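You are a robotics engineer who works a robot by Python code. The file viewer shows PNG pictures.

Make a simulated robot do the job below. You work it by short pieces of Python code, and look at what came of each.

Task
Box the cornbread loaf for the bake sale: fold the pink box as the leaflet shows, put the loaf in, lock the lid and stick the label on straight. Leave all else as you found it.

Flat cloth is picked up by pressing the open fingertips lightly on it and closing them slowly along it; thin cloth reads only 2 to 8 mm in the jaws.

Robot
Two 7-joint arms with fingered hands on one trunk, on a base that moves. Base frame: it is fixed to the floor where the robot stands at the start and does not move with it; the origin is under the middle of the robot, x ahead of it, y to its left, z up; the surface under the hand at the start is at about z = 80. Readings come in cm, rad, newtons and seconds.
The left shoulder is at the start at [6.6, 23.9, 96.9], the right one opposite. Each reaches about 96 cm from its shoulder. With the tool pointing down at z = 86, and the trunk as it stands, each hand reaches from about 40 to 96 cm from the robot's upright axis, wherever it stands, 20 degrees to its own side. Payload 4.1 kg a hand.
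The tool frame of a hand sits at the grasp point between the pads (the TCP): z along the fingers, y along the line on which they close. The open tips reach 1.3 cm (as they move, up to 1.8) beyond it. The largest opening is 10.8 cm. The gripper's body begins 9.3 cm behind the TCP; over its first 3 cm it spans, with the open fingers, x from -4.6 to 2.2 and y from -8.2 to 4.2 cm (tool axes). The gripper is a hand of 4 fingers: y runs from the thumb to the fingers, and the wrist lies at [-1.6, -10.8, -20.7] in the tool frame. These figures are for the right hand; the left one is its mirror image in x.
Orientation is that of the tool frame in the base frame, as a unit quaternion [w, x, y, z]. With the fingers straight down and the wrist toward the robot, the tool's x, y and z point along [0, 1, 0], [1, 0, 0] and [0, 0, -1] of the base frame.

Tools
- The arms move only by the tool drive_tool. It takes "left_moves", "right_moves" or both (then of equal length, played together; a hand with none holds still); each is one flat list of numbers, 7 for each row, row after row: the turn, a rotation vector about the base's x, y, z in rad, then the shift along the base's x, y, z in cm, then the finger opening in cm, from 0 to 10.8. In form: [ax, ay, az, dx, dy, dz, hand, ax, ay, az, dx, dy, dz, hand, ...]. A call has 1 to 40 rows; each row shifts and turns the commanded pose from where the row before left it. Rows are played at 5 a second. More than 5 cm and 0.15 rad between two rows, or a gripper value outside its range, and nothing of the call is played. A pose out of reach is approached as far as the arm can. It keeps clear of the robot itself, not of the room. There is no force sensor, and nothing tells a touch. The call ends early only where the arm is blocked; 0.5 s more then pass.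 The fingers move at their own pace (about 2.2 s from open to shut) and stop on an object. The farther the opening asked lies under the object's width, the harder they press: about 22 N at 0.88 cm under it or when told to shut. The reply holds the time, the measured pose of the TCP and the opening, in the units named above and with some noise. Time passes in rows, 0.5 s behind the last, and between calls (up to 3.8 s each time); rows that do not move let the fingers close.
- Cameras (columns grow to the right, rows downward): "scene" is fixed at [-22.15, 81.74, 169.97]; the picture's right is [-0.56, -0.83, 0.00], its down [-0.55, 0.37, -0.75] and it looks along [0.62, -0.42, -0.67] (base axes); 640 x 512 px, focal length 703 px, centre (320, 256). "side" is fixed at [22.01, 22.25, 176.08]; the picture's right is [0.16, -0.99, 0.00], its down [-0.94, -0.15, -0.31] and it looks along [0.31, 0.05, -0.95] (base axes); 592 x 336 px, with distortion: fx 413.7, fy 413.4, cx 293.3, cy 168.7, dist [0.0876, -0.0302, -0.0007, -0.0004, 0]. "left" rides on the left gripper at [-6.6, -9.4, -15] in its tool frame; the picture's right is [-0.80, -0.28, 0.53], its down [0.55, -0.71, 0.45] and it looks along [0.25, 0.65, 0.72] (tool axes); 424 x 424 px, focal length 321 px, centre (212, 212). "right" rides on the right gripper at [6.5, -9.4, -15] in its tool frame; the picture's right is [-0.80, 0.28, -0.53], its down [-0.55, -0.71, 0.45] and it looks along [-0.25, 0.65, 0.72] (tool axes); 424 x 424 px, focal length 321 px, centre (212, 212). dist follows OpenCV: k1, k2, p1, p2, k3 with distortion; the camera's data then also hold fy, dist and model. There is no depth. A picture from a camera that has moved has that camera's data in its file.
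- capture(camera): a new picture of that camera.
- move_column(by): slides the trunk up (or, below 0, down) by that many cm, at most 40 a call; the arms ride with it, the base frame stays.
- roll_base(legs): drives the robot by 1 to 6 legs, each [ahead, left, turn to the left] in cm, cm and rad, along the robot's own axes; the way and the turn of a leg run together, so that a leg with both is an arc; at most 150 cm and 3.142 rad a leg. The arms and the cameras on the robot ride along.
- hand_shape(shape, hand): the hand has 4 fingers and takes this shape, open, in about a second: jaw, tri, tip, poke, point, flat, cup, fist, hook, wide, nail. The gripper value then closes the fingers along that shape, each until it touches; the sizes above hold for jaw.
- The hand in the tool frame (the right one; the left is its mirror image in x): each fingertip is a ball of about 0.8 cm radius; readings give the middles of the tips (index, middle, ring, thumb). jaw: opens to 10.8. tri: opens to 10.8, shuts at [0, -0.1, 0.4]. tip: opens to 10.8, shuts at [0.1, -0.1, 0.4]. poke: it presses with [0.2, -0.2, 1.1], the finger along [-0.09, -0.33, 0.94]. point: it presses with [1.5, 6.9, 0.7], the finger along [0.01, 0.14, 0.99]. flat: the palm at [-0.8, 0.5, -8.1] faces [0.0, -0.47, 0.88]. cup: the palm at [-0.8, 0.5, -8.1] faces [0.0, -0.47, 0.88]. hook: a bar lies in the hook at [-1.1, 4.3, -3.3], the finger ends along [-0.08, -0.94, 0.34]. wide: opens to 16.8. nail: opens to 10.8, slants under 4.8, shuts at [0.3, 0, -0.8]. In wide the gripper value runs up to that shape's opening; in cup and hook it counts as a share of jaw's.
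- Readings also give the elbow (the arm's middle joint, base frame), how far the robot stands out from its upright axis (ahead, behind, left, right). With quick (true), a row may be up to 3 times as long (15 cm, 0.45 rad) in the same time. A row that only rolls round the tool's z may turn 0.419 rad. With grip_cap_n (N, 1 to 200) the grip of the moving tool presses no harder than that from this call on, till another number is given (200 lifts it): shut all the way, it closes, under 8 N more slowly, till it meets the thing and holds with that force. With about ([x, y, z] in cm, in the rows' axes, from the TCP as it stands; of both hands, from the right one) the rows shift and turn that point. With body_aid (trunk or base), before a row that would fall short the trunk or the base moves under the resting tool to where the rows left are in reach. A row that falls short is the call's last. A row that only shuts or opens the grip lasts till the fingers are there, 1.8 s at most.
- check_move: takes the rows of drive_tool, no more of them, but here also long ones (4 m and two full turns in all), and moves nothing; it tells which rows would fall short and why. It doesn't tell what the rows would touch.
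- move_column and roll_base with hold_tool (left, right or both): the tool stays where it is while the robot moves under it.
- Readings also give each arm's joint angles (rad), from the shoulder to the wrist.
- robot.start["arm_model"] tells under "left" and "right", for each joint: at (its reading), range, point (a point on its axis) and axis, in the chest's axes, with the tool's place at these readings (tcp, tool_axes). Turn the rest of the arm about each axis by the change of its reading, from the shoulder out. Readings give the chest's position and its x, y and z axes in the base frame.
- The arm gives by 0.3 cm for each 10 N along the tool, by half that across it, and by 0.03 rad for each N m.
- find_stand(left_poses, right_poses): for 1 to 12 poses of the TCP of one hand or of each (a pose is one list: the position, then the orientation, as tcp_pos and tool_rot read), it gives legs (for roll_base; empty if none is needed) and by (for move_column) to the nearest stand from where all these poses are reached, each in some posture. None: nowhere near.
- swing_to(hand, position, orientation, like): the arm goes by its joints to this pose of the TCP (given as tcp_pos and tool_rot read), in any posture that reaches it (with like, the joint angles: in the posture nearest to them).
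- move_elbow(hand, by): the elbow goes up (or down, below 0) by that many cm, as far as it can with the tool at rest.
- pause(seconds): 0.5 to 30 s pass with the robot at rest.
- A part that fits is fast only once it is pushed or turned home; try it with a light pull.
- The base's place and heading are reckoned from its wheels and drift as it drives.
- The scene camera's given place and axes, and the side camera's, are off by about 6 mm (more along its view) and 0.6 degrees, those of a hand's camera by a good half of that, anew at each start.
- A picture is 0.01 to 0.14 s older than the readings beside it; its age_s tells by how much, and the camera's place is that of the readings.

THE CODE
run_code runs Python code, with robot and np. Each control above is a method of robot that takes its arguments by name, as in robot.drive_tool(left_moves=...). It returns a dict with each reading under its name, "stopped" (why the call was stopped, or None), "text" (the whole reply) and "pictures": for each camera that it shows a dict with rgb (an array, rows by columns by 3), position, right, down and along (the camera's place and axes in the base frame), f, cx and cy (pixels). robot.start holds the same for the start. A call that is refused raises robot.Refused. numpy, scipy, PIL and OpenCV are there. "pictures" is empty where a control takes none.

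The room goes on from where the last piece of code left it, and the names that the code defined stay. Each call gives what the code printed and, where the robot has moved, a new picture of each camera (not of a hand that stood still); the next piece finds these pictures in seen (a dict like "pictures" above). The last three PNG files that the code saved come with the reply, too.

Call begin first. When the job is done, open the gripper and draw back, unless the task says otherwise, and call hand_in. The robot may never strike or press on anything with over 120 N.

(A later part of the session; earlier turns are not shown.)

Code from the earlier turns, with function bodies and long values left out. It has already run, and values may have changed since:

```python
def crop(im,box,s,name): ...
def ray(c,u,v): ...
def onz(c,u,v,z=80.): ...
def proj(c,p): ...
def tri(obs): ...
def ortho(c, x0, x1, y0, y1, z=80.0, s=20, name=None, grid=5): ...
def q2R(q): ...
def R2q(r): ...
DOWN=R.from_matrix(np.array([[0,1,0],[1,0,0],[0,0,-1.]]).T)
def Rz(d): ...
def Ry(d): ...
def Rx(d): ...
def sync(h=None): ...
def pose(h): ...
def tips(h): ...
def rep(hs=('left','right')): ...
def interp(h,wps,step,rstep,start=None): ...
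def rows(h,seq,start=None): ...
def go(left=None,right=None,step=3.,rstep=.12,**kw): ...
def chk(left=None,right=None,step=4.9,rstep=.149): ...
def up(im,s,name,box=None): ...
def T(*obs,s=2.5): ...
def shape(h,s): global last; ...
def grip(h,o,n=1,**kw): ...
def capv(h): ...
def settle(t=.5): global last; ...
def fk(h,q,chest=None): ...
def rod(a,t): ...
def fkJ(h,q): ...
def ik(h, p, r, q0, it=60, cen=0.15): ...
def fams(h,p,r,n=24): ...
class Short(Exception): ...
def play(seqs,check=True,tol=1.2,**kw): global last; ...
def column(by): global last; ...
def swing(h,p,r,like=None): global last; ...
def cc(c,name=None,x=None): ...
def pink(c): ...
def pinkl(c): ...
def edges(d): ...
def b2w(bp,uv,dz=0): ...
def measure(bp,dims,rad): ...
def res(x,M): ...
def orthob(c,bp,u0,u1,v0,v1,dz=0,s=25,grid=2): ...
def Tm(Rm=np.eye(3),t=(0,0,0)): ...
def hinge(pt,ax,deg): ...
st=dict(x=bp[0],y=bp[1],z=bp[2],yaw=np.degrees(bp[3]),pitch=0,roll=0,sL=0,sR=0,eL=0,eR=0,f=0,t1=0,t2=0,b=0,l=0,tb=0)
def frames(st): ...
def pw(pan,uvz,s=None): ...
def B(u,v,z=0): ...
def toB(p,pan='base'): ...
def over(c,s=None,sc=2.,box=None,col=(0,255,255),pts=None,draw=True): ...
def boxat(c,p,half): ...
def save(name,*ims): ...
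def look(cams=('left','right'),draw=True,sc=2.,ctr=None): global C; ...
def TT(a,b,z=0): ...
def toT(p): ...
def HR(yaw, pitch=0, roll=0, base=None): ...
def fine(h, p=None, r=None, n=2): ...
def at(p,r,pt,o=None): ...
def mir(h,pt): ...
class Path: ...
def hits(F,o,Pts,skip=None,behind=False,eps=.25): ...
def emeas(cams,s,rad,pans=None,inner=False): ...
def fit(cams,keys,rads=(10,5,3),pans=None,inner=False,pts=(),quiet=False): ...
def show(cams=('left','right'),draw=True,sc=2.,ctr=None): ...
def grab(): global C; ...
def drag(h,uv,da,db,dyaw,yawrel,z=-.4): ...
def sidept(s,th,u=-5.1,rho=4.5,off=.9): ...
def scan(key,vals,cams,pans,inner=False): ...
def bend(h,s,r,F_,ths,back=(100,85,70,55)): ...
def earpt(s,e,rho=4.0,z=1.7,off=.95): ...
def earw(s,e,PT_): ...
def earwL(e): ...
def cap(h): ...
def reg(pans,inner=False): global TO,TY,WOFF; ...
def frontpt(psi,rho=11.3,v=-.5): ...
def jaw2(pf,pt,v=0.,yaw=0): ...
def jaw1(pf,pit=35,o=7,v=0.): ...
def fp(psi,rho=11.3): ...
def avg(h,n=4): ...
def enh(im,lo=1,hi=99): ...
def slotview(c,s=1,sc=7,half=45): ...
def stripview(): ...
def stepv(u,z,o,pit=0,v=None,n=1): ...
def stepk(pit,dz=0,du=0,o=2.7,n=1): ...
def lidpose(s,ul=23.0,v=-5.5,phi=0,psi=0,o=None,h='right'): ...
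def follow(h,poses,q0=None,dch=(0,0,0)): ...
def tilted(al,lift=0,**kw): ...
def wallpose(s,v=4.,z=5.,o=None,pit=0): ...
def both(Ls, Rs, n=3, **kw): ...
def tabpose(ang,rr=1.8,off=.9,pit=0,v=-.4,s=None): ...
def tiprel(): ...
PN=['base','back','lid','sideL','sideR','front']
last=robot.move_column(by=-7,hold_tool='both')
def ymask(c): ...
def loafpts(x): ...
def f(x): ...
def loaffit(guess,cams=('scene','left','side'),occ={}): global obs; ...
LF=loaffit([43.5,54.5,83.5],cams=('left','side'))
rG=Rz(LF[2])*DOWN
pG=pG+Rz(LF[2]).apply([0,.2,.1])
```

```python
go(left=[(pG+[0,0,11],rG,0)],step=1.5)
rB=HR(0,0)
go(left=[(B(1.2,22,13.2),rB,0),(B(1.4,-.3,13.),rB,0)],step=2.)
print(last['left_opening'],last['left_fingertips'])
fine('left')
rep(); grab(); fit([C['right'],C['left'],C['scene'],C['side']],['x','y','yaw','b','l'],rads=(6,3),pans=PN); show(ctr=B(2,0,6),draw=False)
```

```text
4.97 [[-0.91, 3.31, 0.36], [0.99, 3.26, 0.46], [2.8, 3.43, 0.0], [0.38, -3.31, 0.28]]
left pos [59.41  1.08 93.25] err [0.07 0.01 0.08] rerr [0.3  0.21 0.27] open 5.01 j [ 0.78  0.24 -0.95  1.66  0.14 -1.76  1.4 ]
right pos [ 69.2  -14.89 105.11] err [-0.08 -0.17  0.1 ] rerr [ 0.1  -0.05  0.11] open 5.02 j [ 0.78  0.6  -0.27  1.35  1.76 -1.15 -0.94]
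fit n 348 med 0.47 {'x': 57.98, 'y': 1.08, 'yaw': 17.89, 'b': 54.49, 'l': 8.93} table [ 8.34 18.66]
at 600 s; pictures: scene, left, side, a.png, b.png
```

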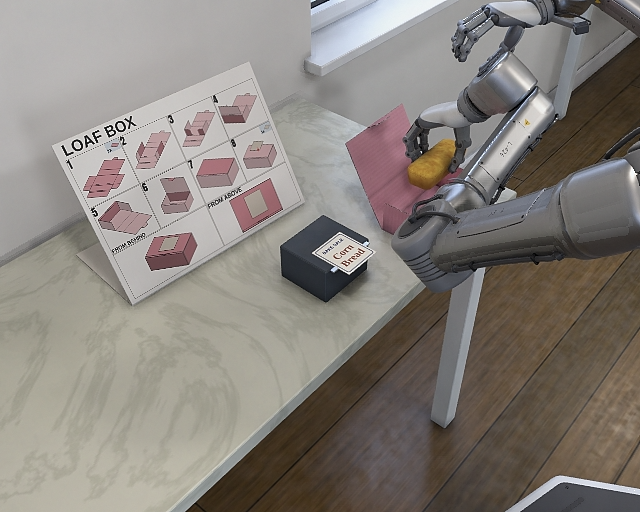

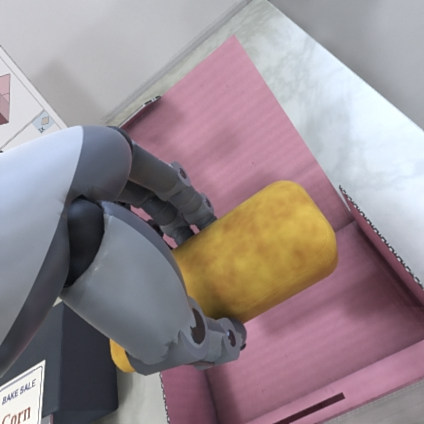

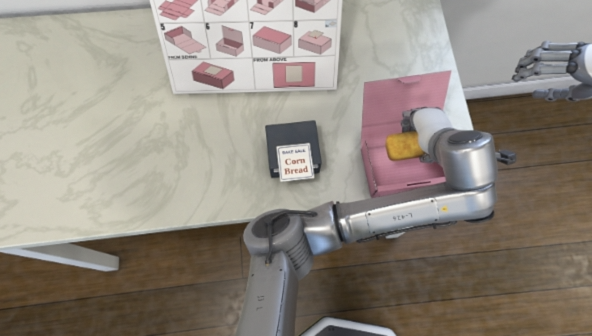

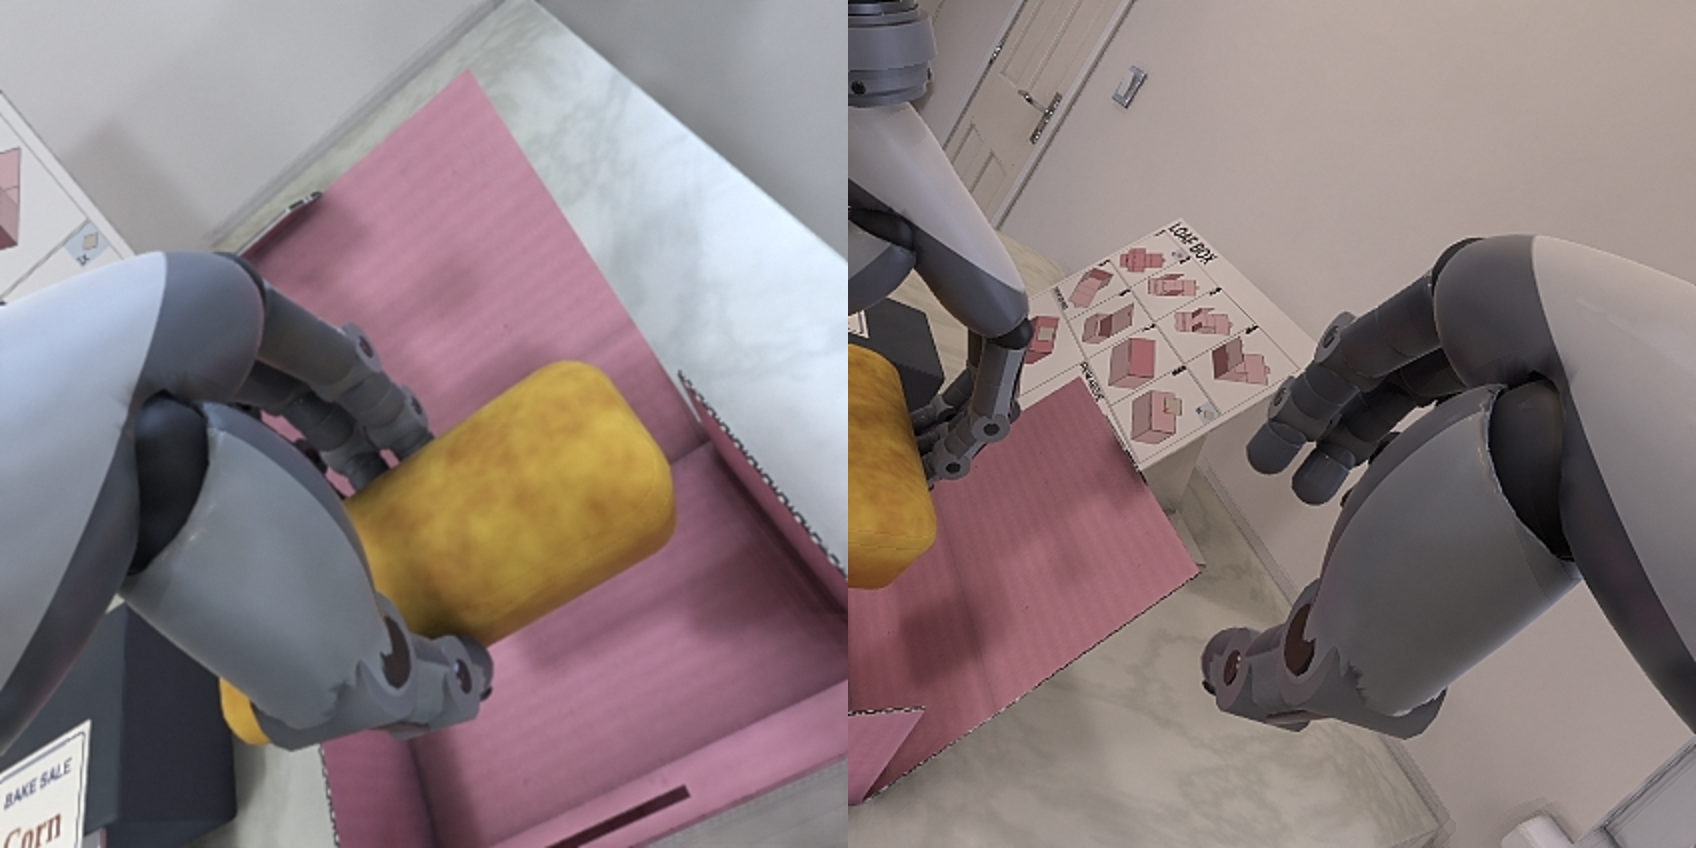

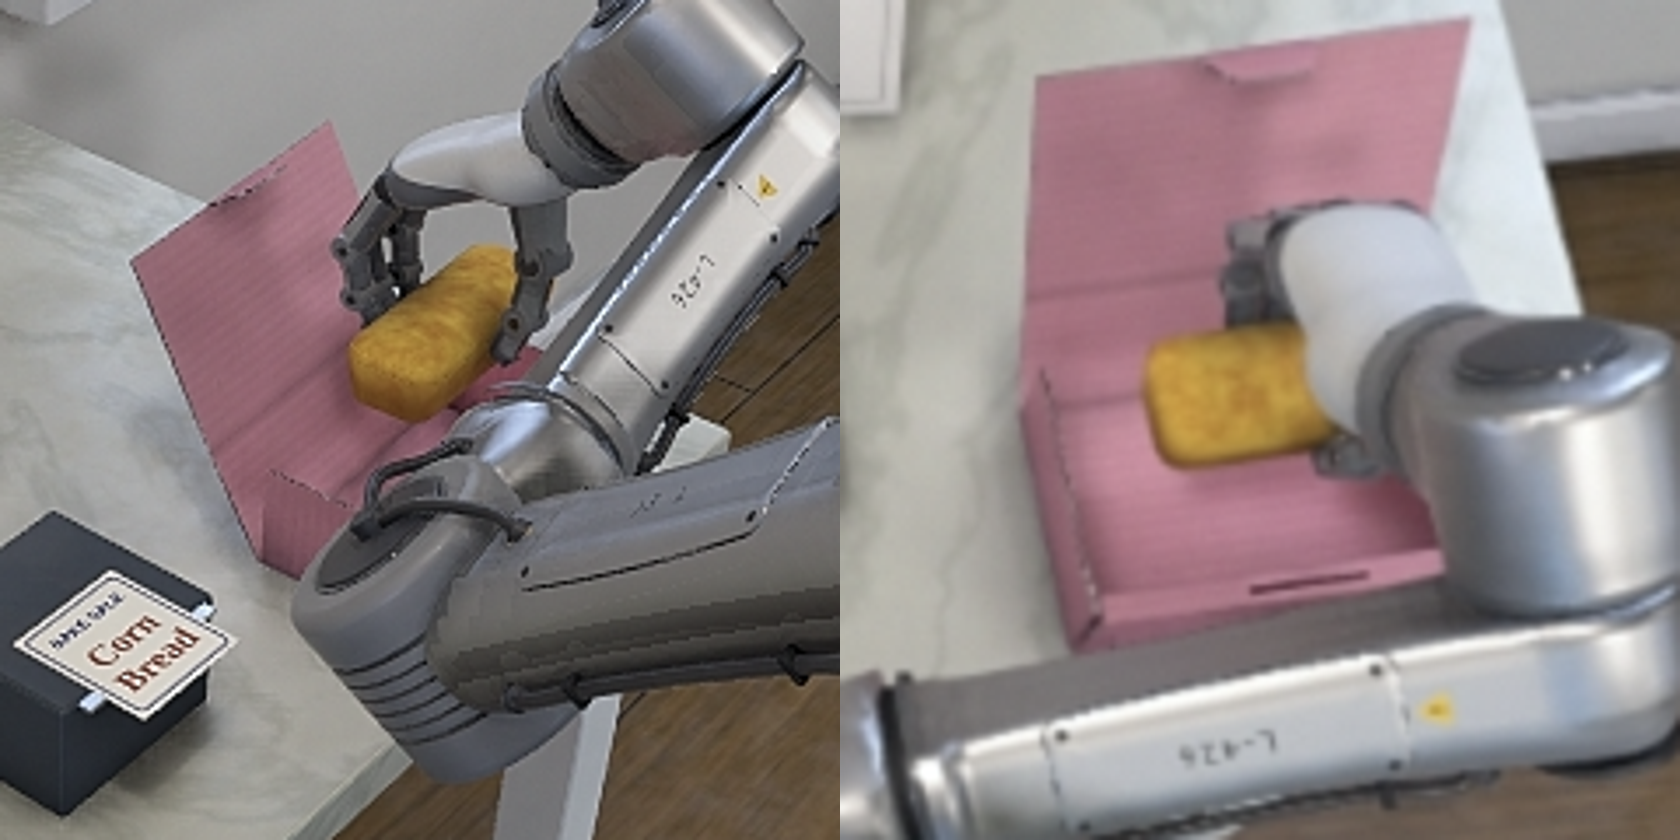

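```python
rB=HR(0,0)
go(left=[(B(1.3,-.3,4.2),rB,0)],step=1.)
rep(); grab(); fit([C['right'],C['left'],C['scene'],C['side']],['x','y','yaw','b','l'],rads=(6,3),pans=PN); show(ctr=B(2,0,6),draw=False)
```

```text
left pos [59.3   1.11 84.22] err [-0.01 -0.08 -0.15] rerr [0.16 0.03 0.25] open 4.99 j [ 0.7   0.22 -1.03  1.5   0.06 -1.56  1.47]
right pos [ 69.2  -14.89 105.12] err [-0.08 -0.17  0.11] rerr [ 0.1  -0.05  0.11] open 5.02 j [ 0.78  0.6  -0.27  1.35  1.76 -1.15 -0.94]
fit n 384 med 0.36 {'x': 58.05, 'y': 1.05, 'yaw': 17.65, 'b': 56.03, 'l': 6.78} table [ 8.39 18.61]
at 602 s; pictures: scene, left, side, a.png, b.png
```

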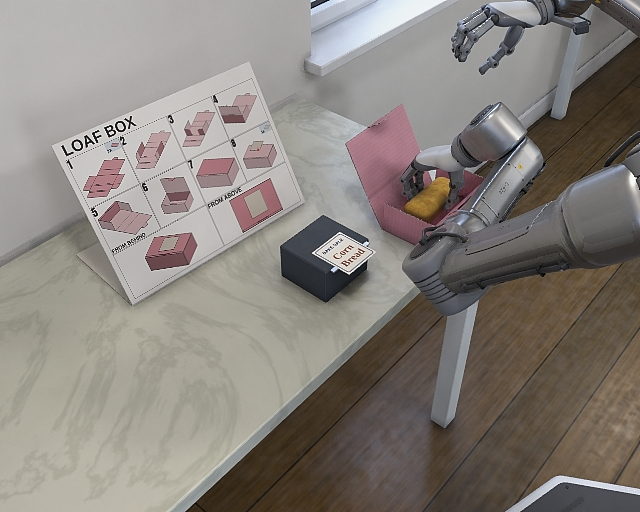

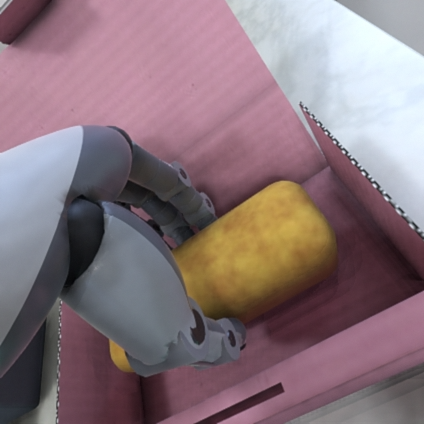

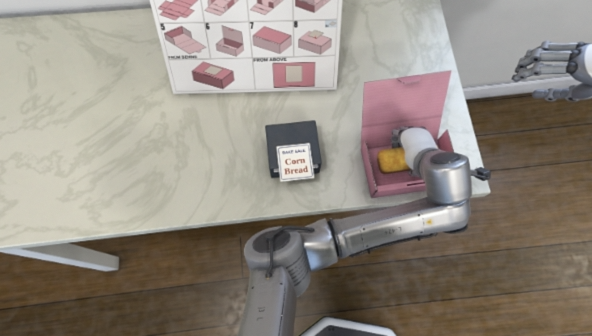

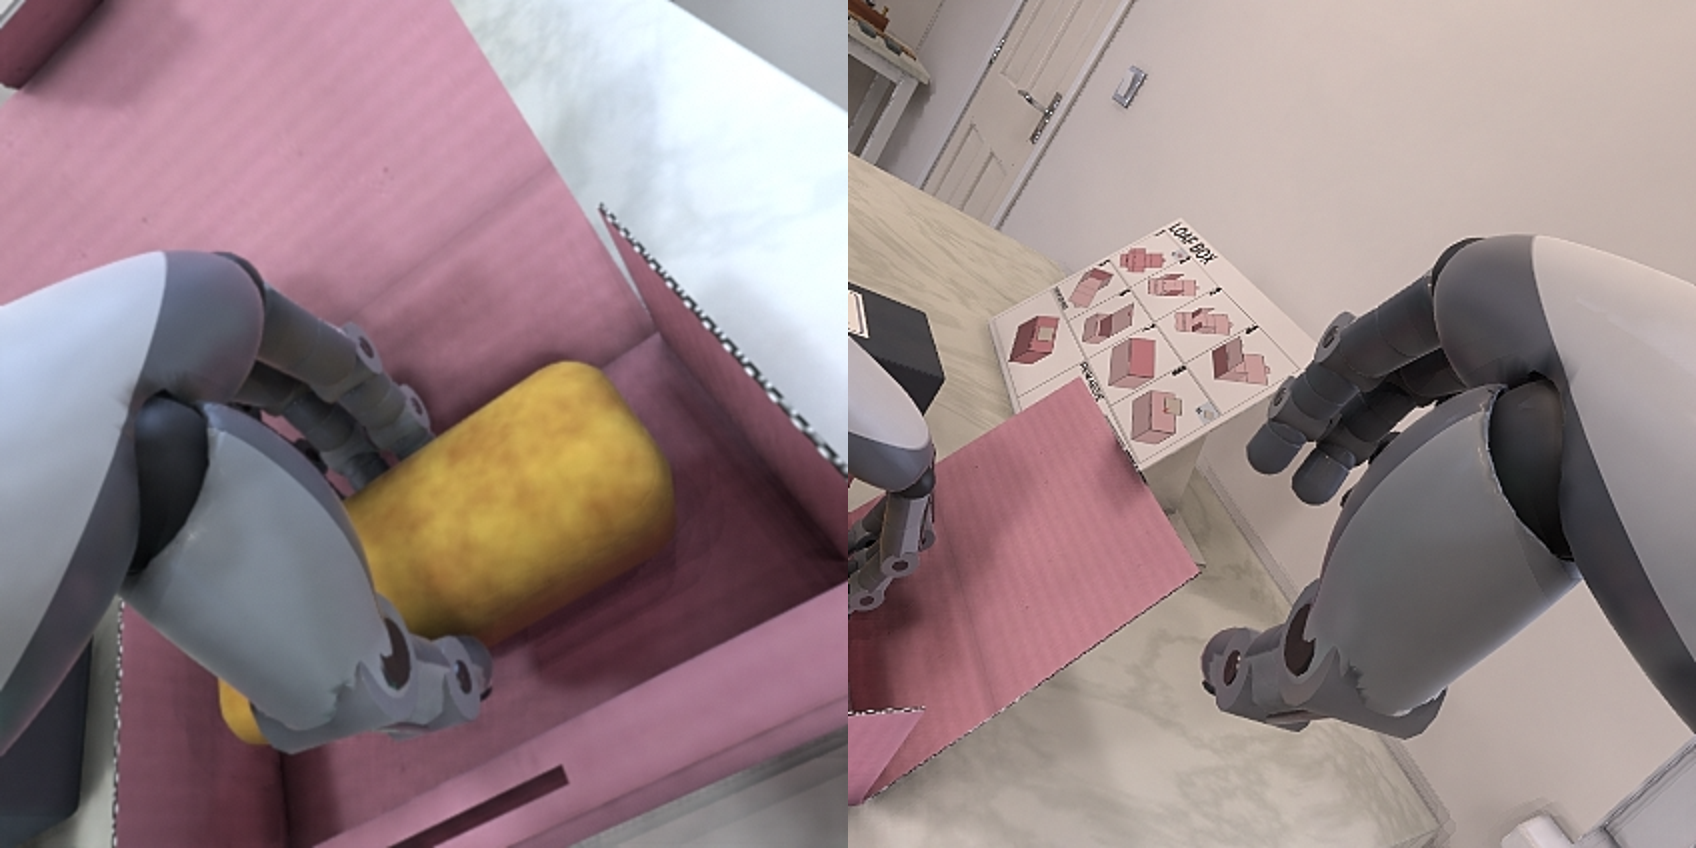

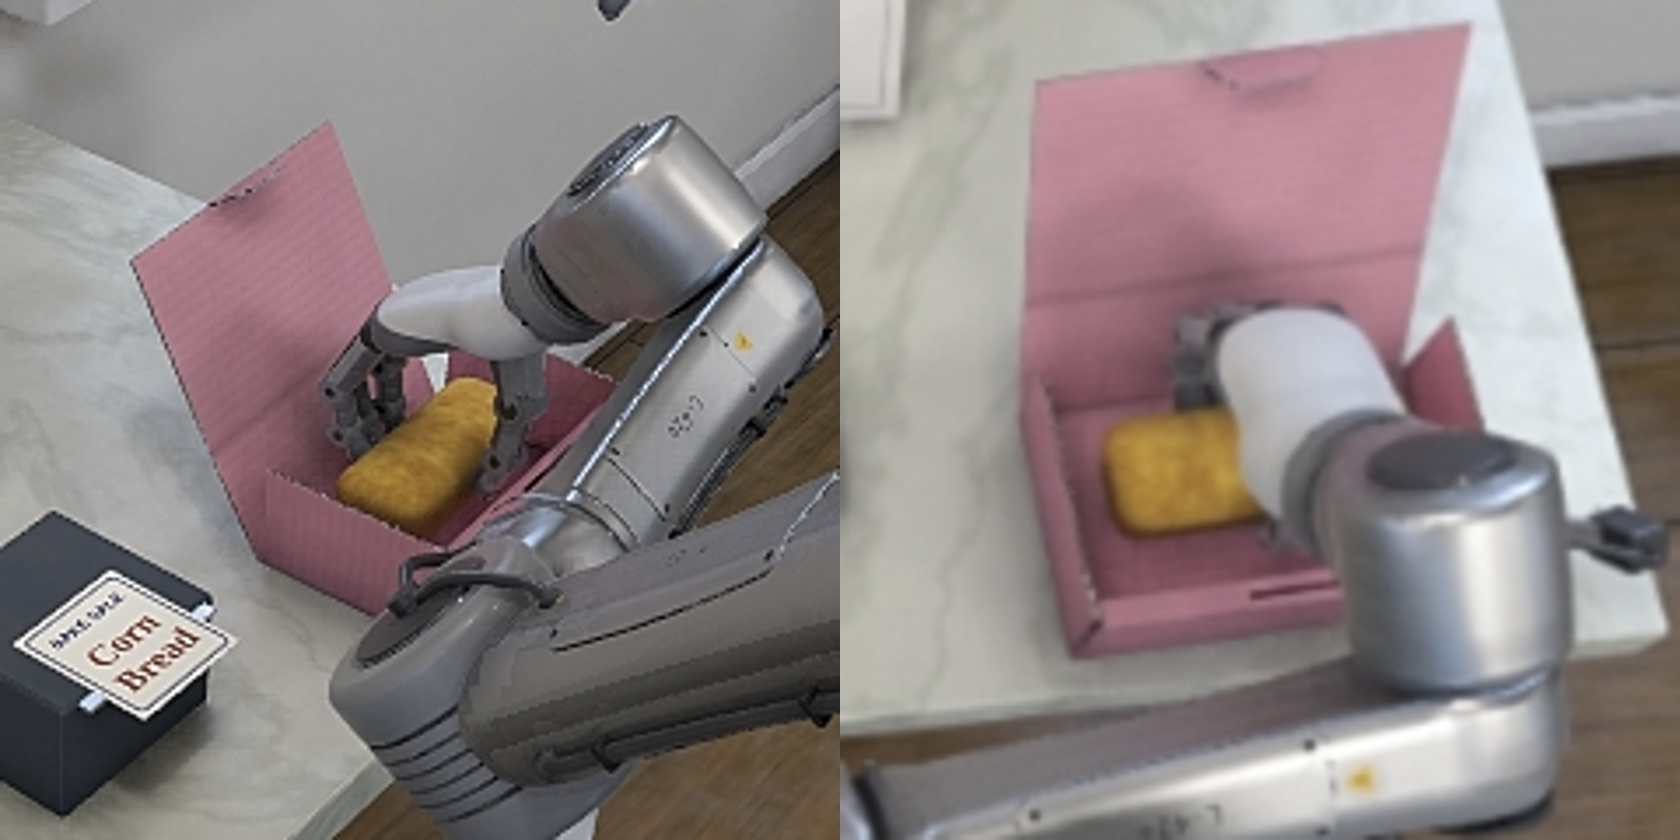

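```python
go(left=[(B(1.2,-.3,2.35),rB,0)],step=.4); rep(['left'])
grip('left',6.4,2); print(last['left_opening'],toB(tips('left')))
go(left=[(B(1.3,-.3,8),rB,6.4)],step=1.); go(left=[(B(0,2,13),HR(0,8),6.4),(B(-8,10,14),HR(0,15),6.4)],step=2.5)
rep(); grab(); fit([C['right'],C['left'],C['scene'],C['side']],['x','y','yaw','b','l'],rads=(6,3),pans=PN); show(ctr=B(2,0,6),draw=False)
```

```text
left pos [59.12  1.2  82.63] err [-0.16  0.07  0.11] rerr [ 0.09 -0.07  0.25] open 4.97 j [ 0.68  0.22 -1.04  1.46  0.04 -1.52  1.48]
6.2 [[ 5.02 -1.28  1.86]
 [ 5.03  0.69  1.83]
 [ 5.07  2.46  2.22]
 [-2.93 -0.06  1.94]]
left pos [47.57  8.01 94.12] err [ 0.18 -0.14 -0.05] rerr [ 0.13 -0.11  0.17] open 6.21 j [ 0.54  0.43 -1.16  2.12 -0.27 -1.92  1.49]
right pos [ 69.28 -14.84 105.08] err [ 0.   -0.12  0.07] rerr [0.12 0.06 0.15] open 5.02 j [ 0.78  0.6  -0.27  1.35  1.76 -1.15 -0.94]
fit n 443 med 0.35 {'x': 57.95, 'y': 0.89, 'yaw': 17.95, 'b': 55.61, 'l': 6.05} table [ 8.25 18.49]
at 609 s; pictures: scene, left, side, a.png, b.png
```

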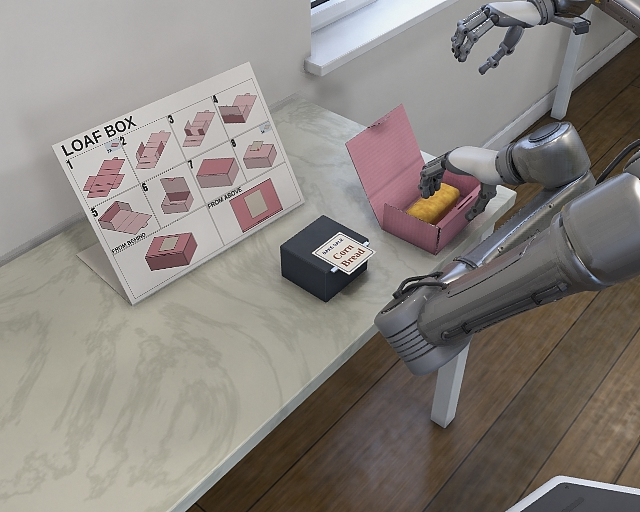

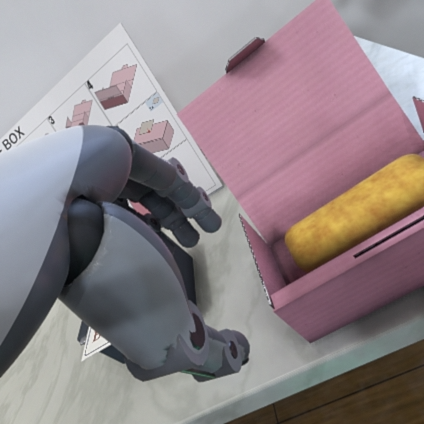

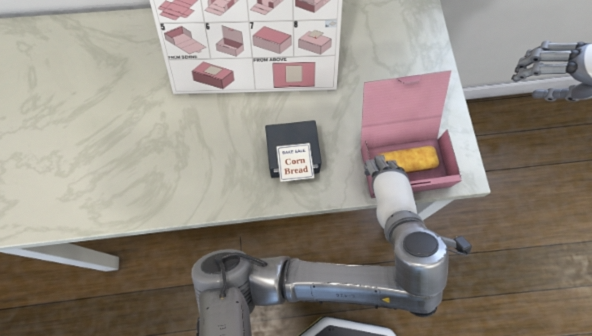

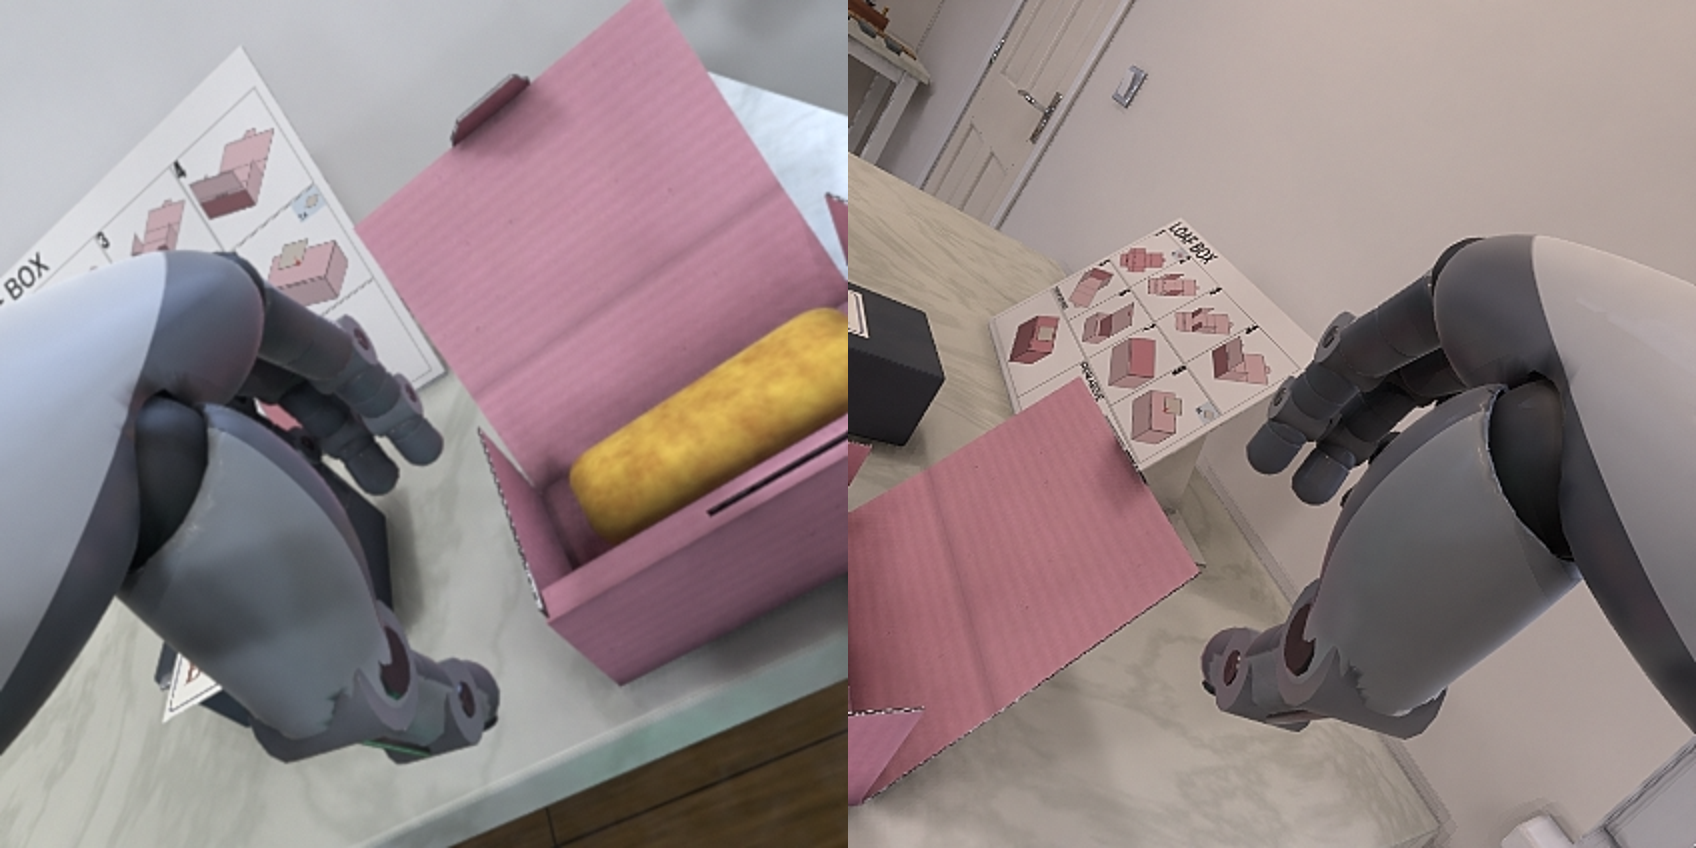

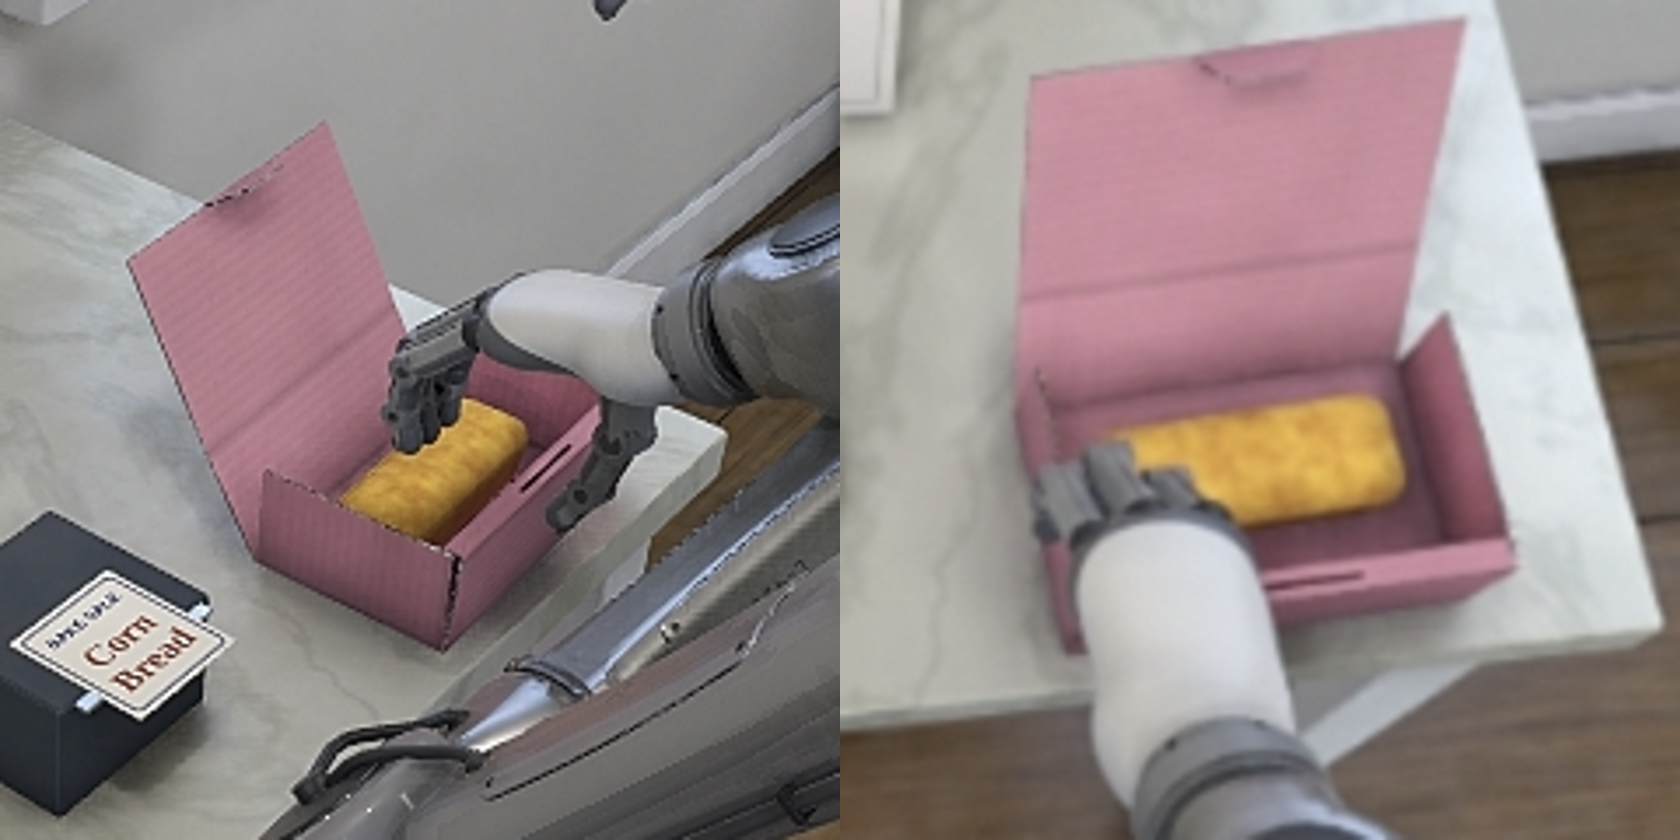

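```python
UL,VL=23.3,5.6
def lp(s,ul=None,psi=0,o=None,v=None): return lidpose(s,ul=UL if ul is None else ul,v=VL if v is None else v,phi=90,psi=psi,o=o,h='left')
ps=[lp(st,ul=28,psi=-13),lp(st,psi=-13)]+[lp(dict(st,b=b_,l=l_),psi=-8) for b_,l_ in [(62,25),(66,45),(69,65),(71,78)]]+[lp(dict(st,b=b_,l=l_),psi=17) for b_,l_ in [(55,45),(75,65),(86,81)]]
o=follow('left',[(B(0,6,20),HR(0,10))]*2+ps); print([(round(float(e),3),round(float(m),2),el.round(0).tolist()) for q,e,m,el in o])
go(left=[(B(2,6,20),HR(0,12),4.5),(lp(st,ul=28.5,psi=-13)[0]+[0,0,1],HR(0,-5),4.5),lp(st,ul=27.5,psi=-13,o=4.5)],step=2.5); fine('left')
rep(); grab(); fit([C['right'],C['left'],C['scene'],C['side']],['x','y','yaw','b','l'],rads=(6,3),pans=PN); show(ctr=B(6,0,8))
```

```text
[(0.0, 0.11, [30.0, 32.0, 105.0]), (0.0, 0.11, [31.0, 33.0, 106.0]), (0.0, 0.58, [40.0, 31.0, 121.0]), (0.0, 0.71, [40.0, 33.0, 122.0]), (0.0, 0.61, [38.0, 37.0, 123.0]), (0.0, 0.31, [35.0, 36.0, 113.0]), (0.0, 0.52, [21.0, 31.0, 97.0]), (0.0, 0.61, [15.0, 28.0, 94.0]), (0.0, 0.27, [31.0, 27.0, 105.0]), (0.0, 0.54, [18.0, 28.0, 95.0]), (0.0, 0.57, [12.0, 27.0, 93.0])]
left pos [72.47 11.35 98.74] err [-0.06 -0.16 -0.01] rerr [-0.3   0.   -0.01] open 4.54 j [ 1.05  0.33 -0.7   1.18  0.58 -1.6   1.04]
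right pos [ 69.26 -14.83 105.11] err [-0.02 -0.11  0.1 ] rerr [ 0.1  -0.05  0.11] open 5.02 j [ 0.78  0.6  -0.27  1.36  1.76 -1.15 -0.94]
fit n 365 med 0.31 {'x': 57.88, 'y': 0.96, 'yaw': 17.86, 'b': 56.19, 'l': 4.32} table [ 8.2  18.57]
at 613 s; pictures: scene, left, side, a.png, b.png
```

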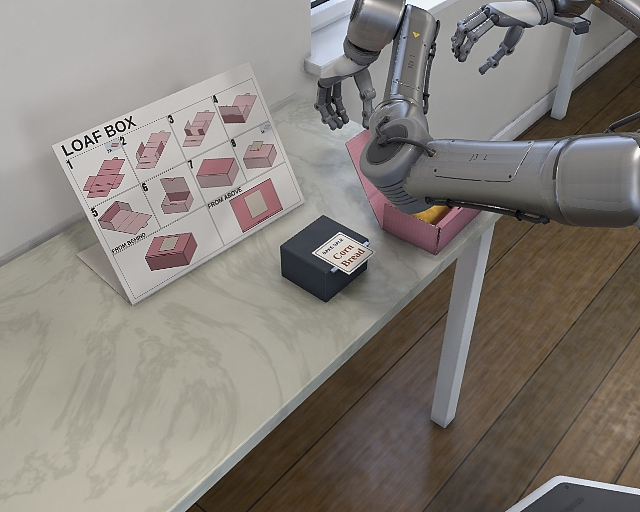

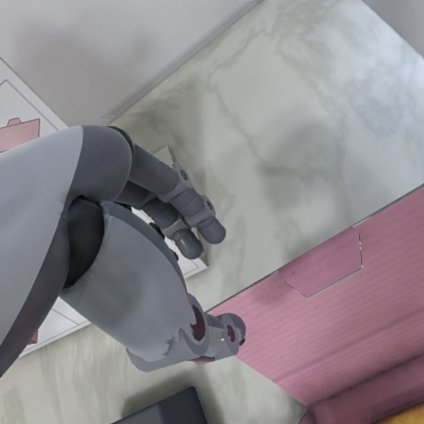

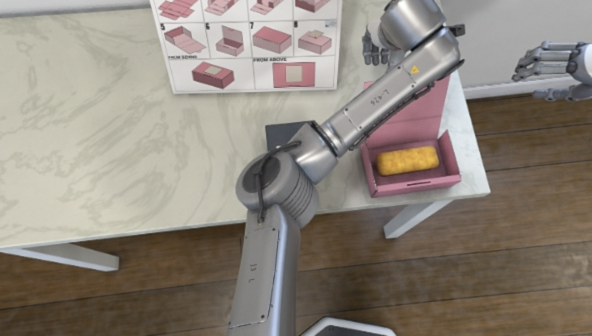

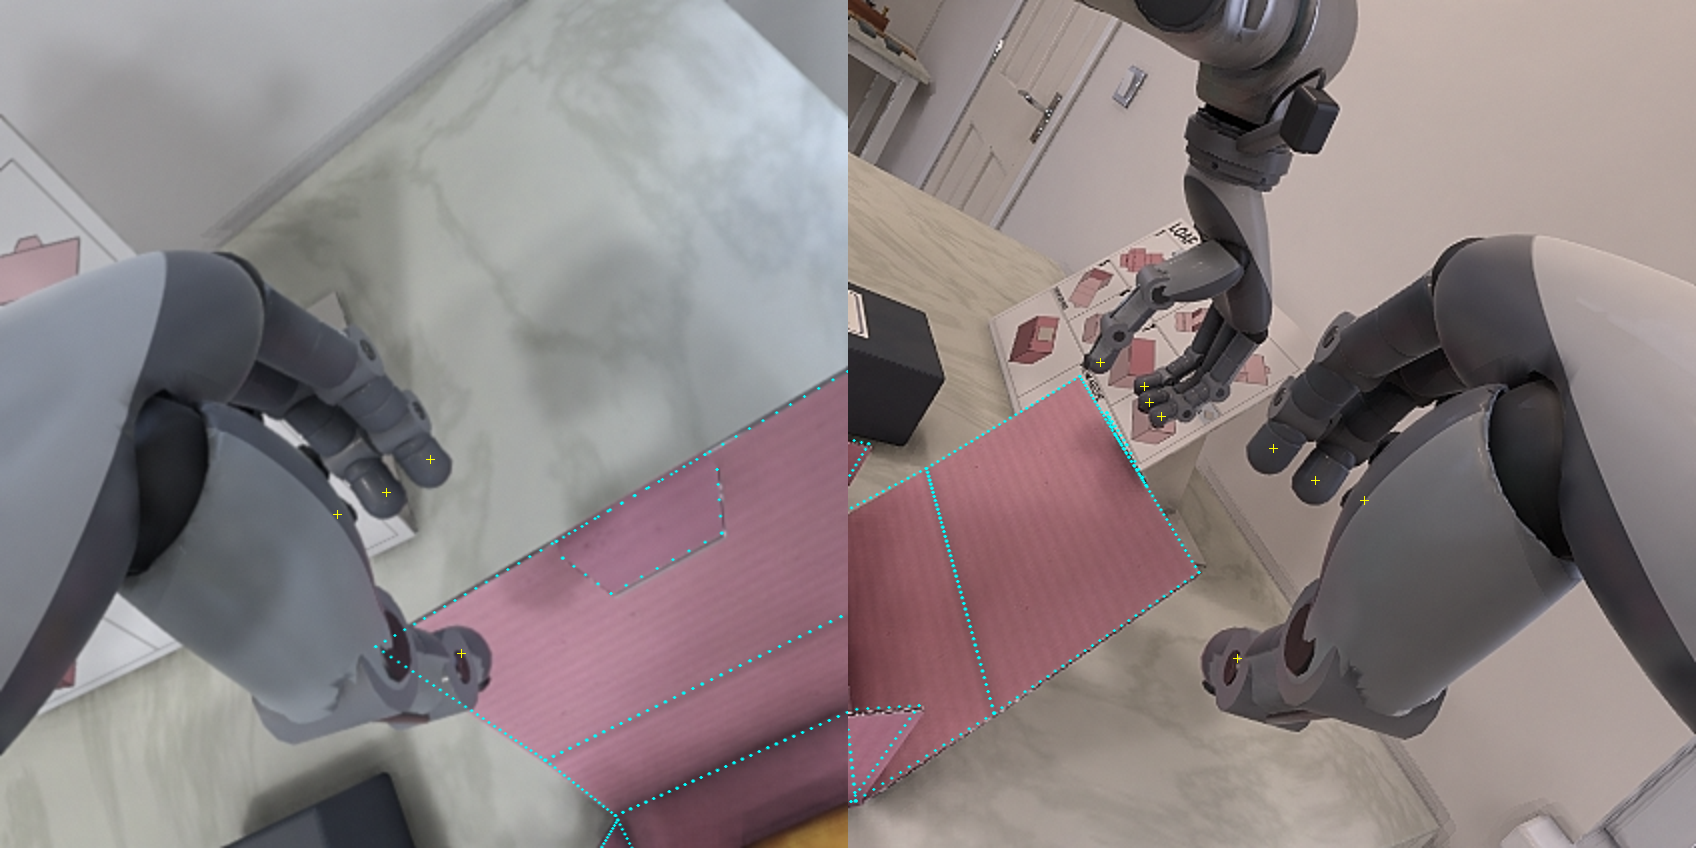

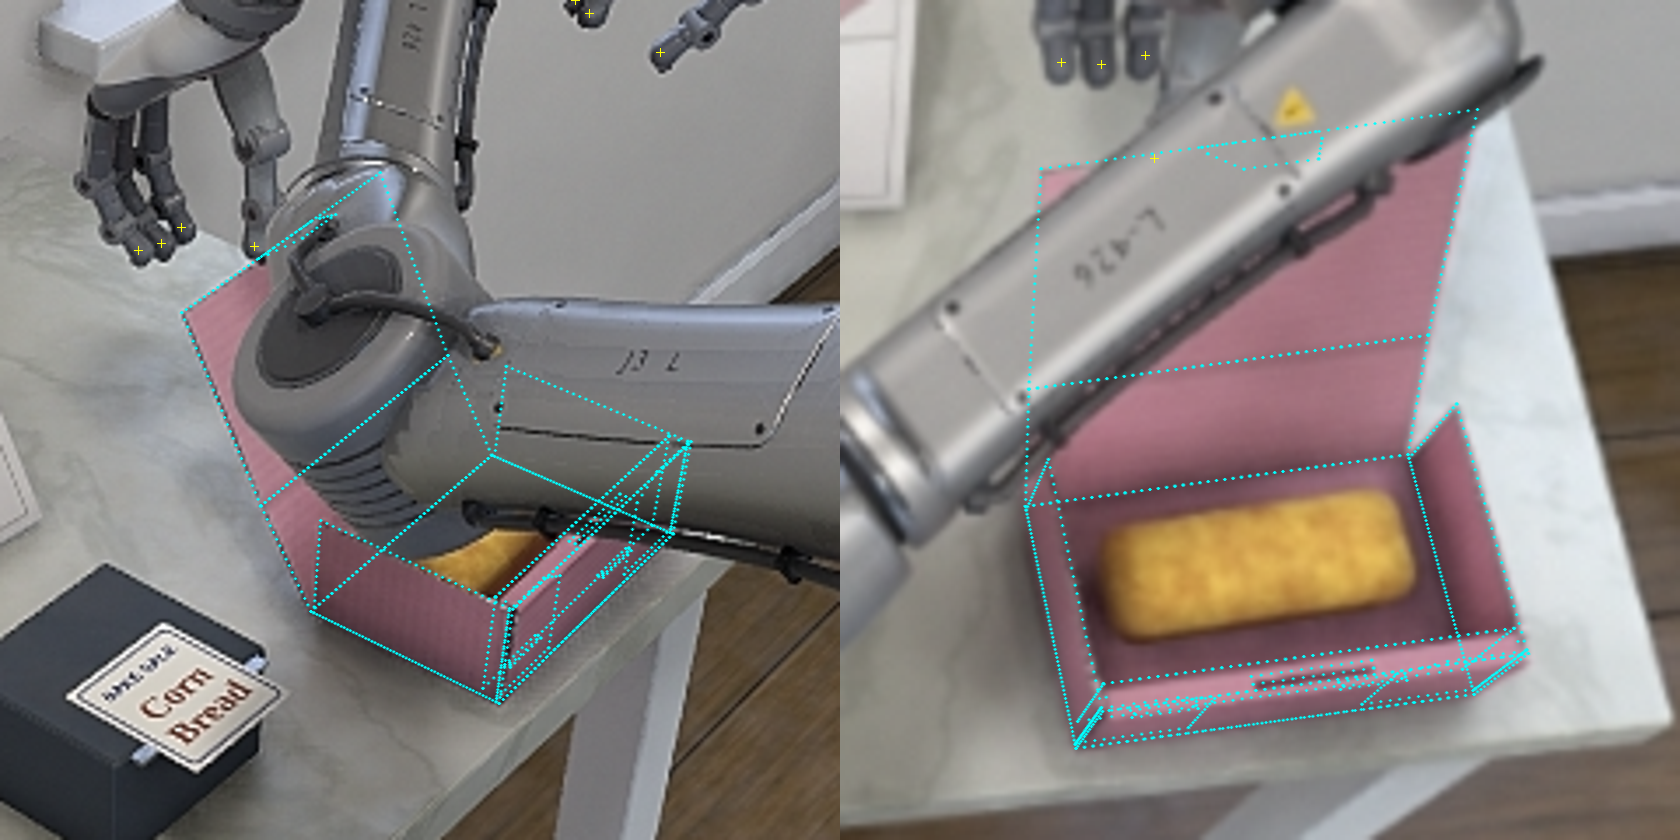

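```python
go(left=[lp(st,psi=-13,o=4.)],step=1.); fine('left')
grip('left',0,1,grip_cap_n=10); grip('left',0,2)
S1=dict(st)
go(left=[lp(dict(S1,b=b_,l=l_),psi=ps_) for b_,l_,ps_ in [(56,14,-12),(60,26,-10),(64,36,-9),(66,46,-8)]],step=.6,rstep=.05)
st.update(b=66,l=46); rep(); grab(); fit([C['right'],C['left'],C['scene'],C['side']],['x','y','yaw','b','l'],rads=(12,6,3),pans=PN); show(ctr=B(4,0,8))
```

```text
left pos [60.97  7.73 96.21] err [-0.13 -0.15  0.04] rerr [0.34 0.09 0.01] open 0.01 j [ 0.68  0.41 -1.12  1.76 -0.39 -1.63  1.52]
right pos [ 69.22 -14.81 105.1 ] err [-0.06 -0.09  0.09] rerr [ 0.1  -0.05  0.11] open 5.02 j [ 0.78  0.6  -0.27  1.35  1.76 -1.15 -0.94]
fit n 299 med 0.62 {'x': 58.1, 'y': 0.86, 'yaw': 18.02, 'b': 72.47, 'l': 40.53} table [ 8.39 18.41]
at 623 s; pictures: scene, left, side, a.png, b.png
```

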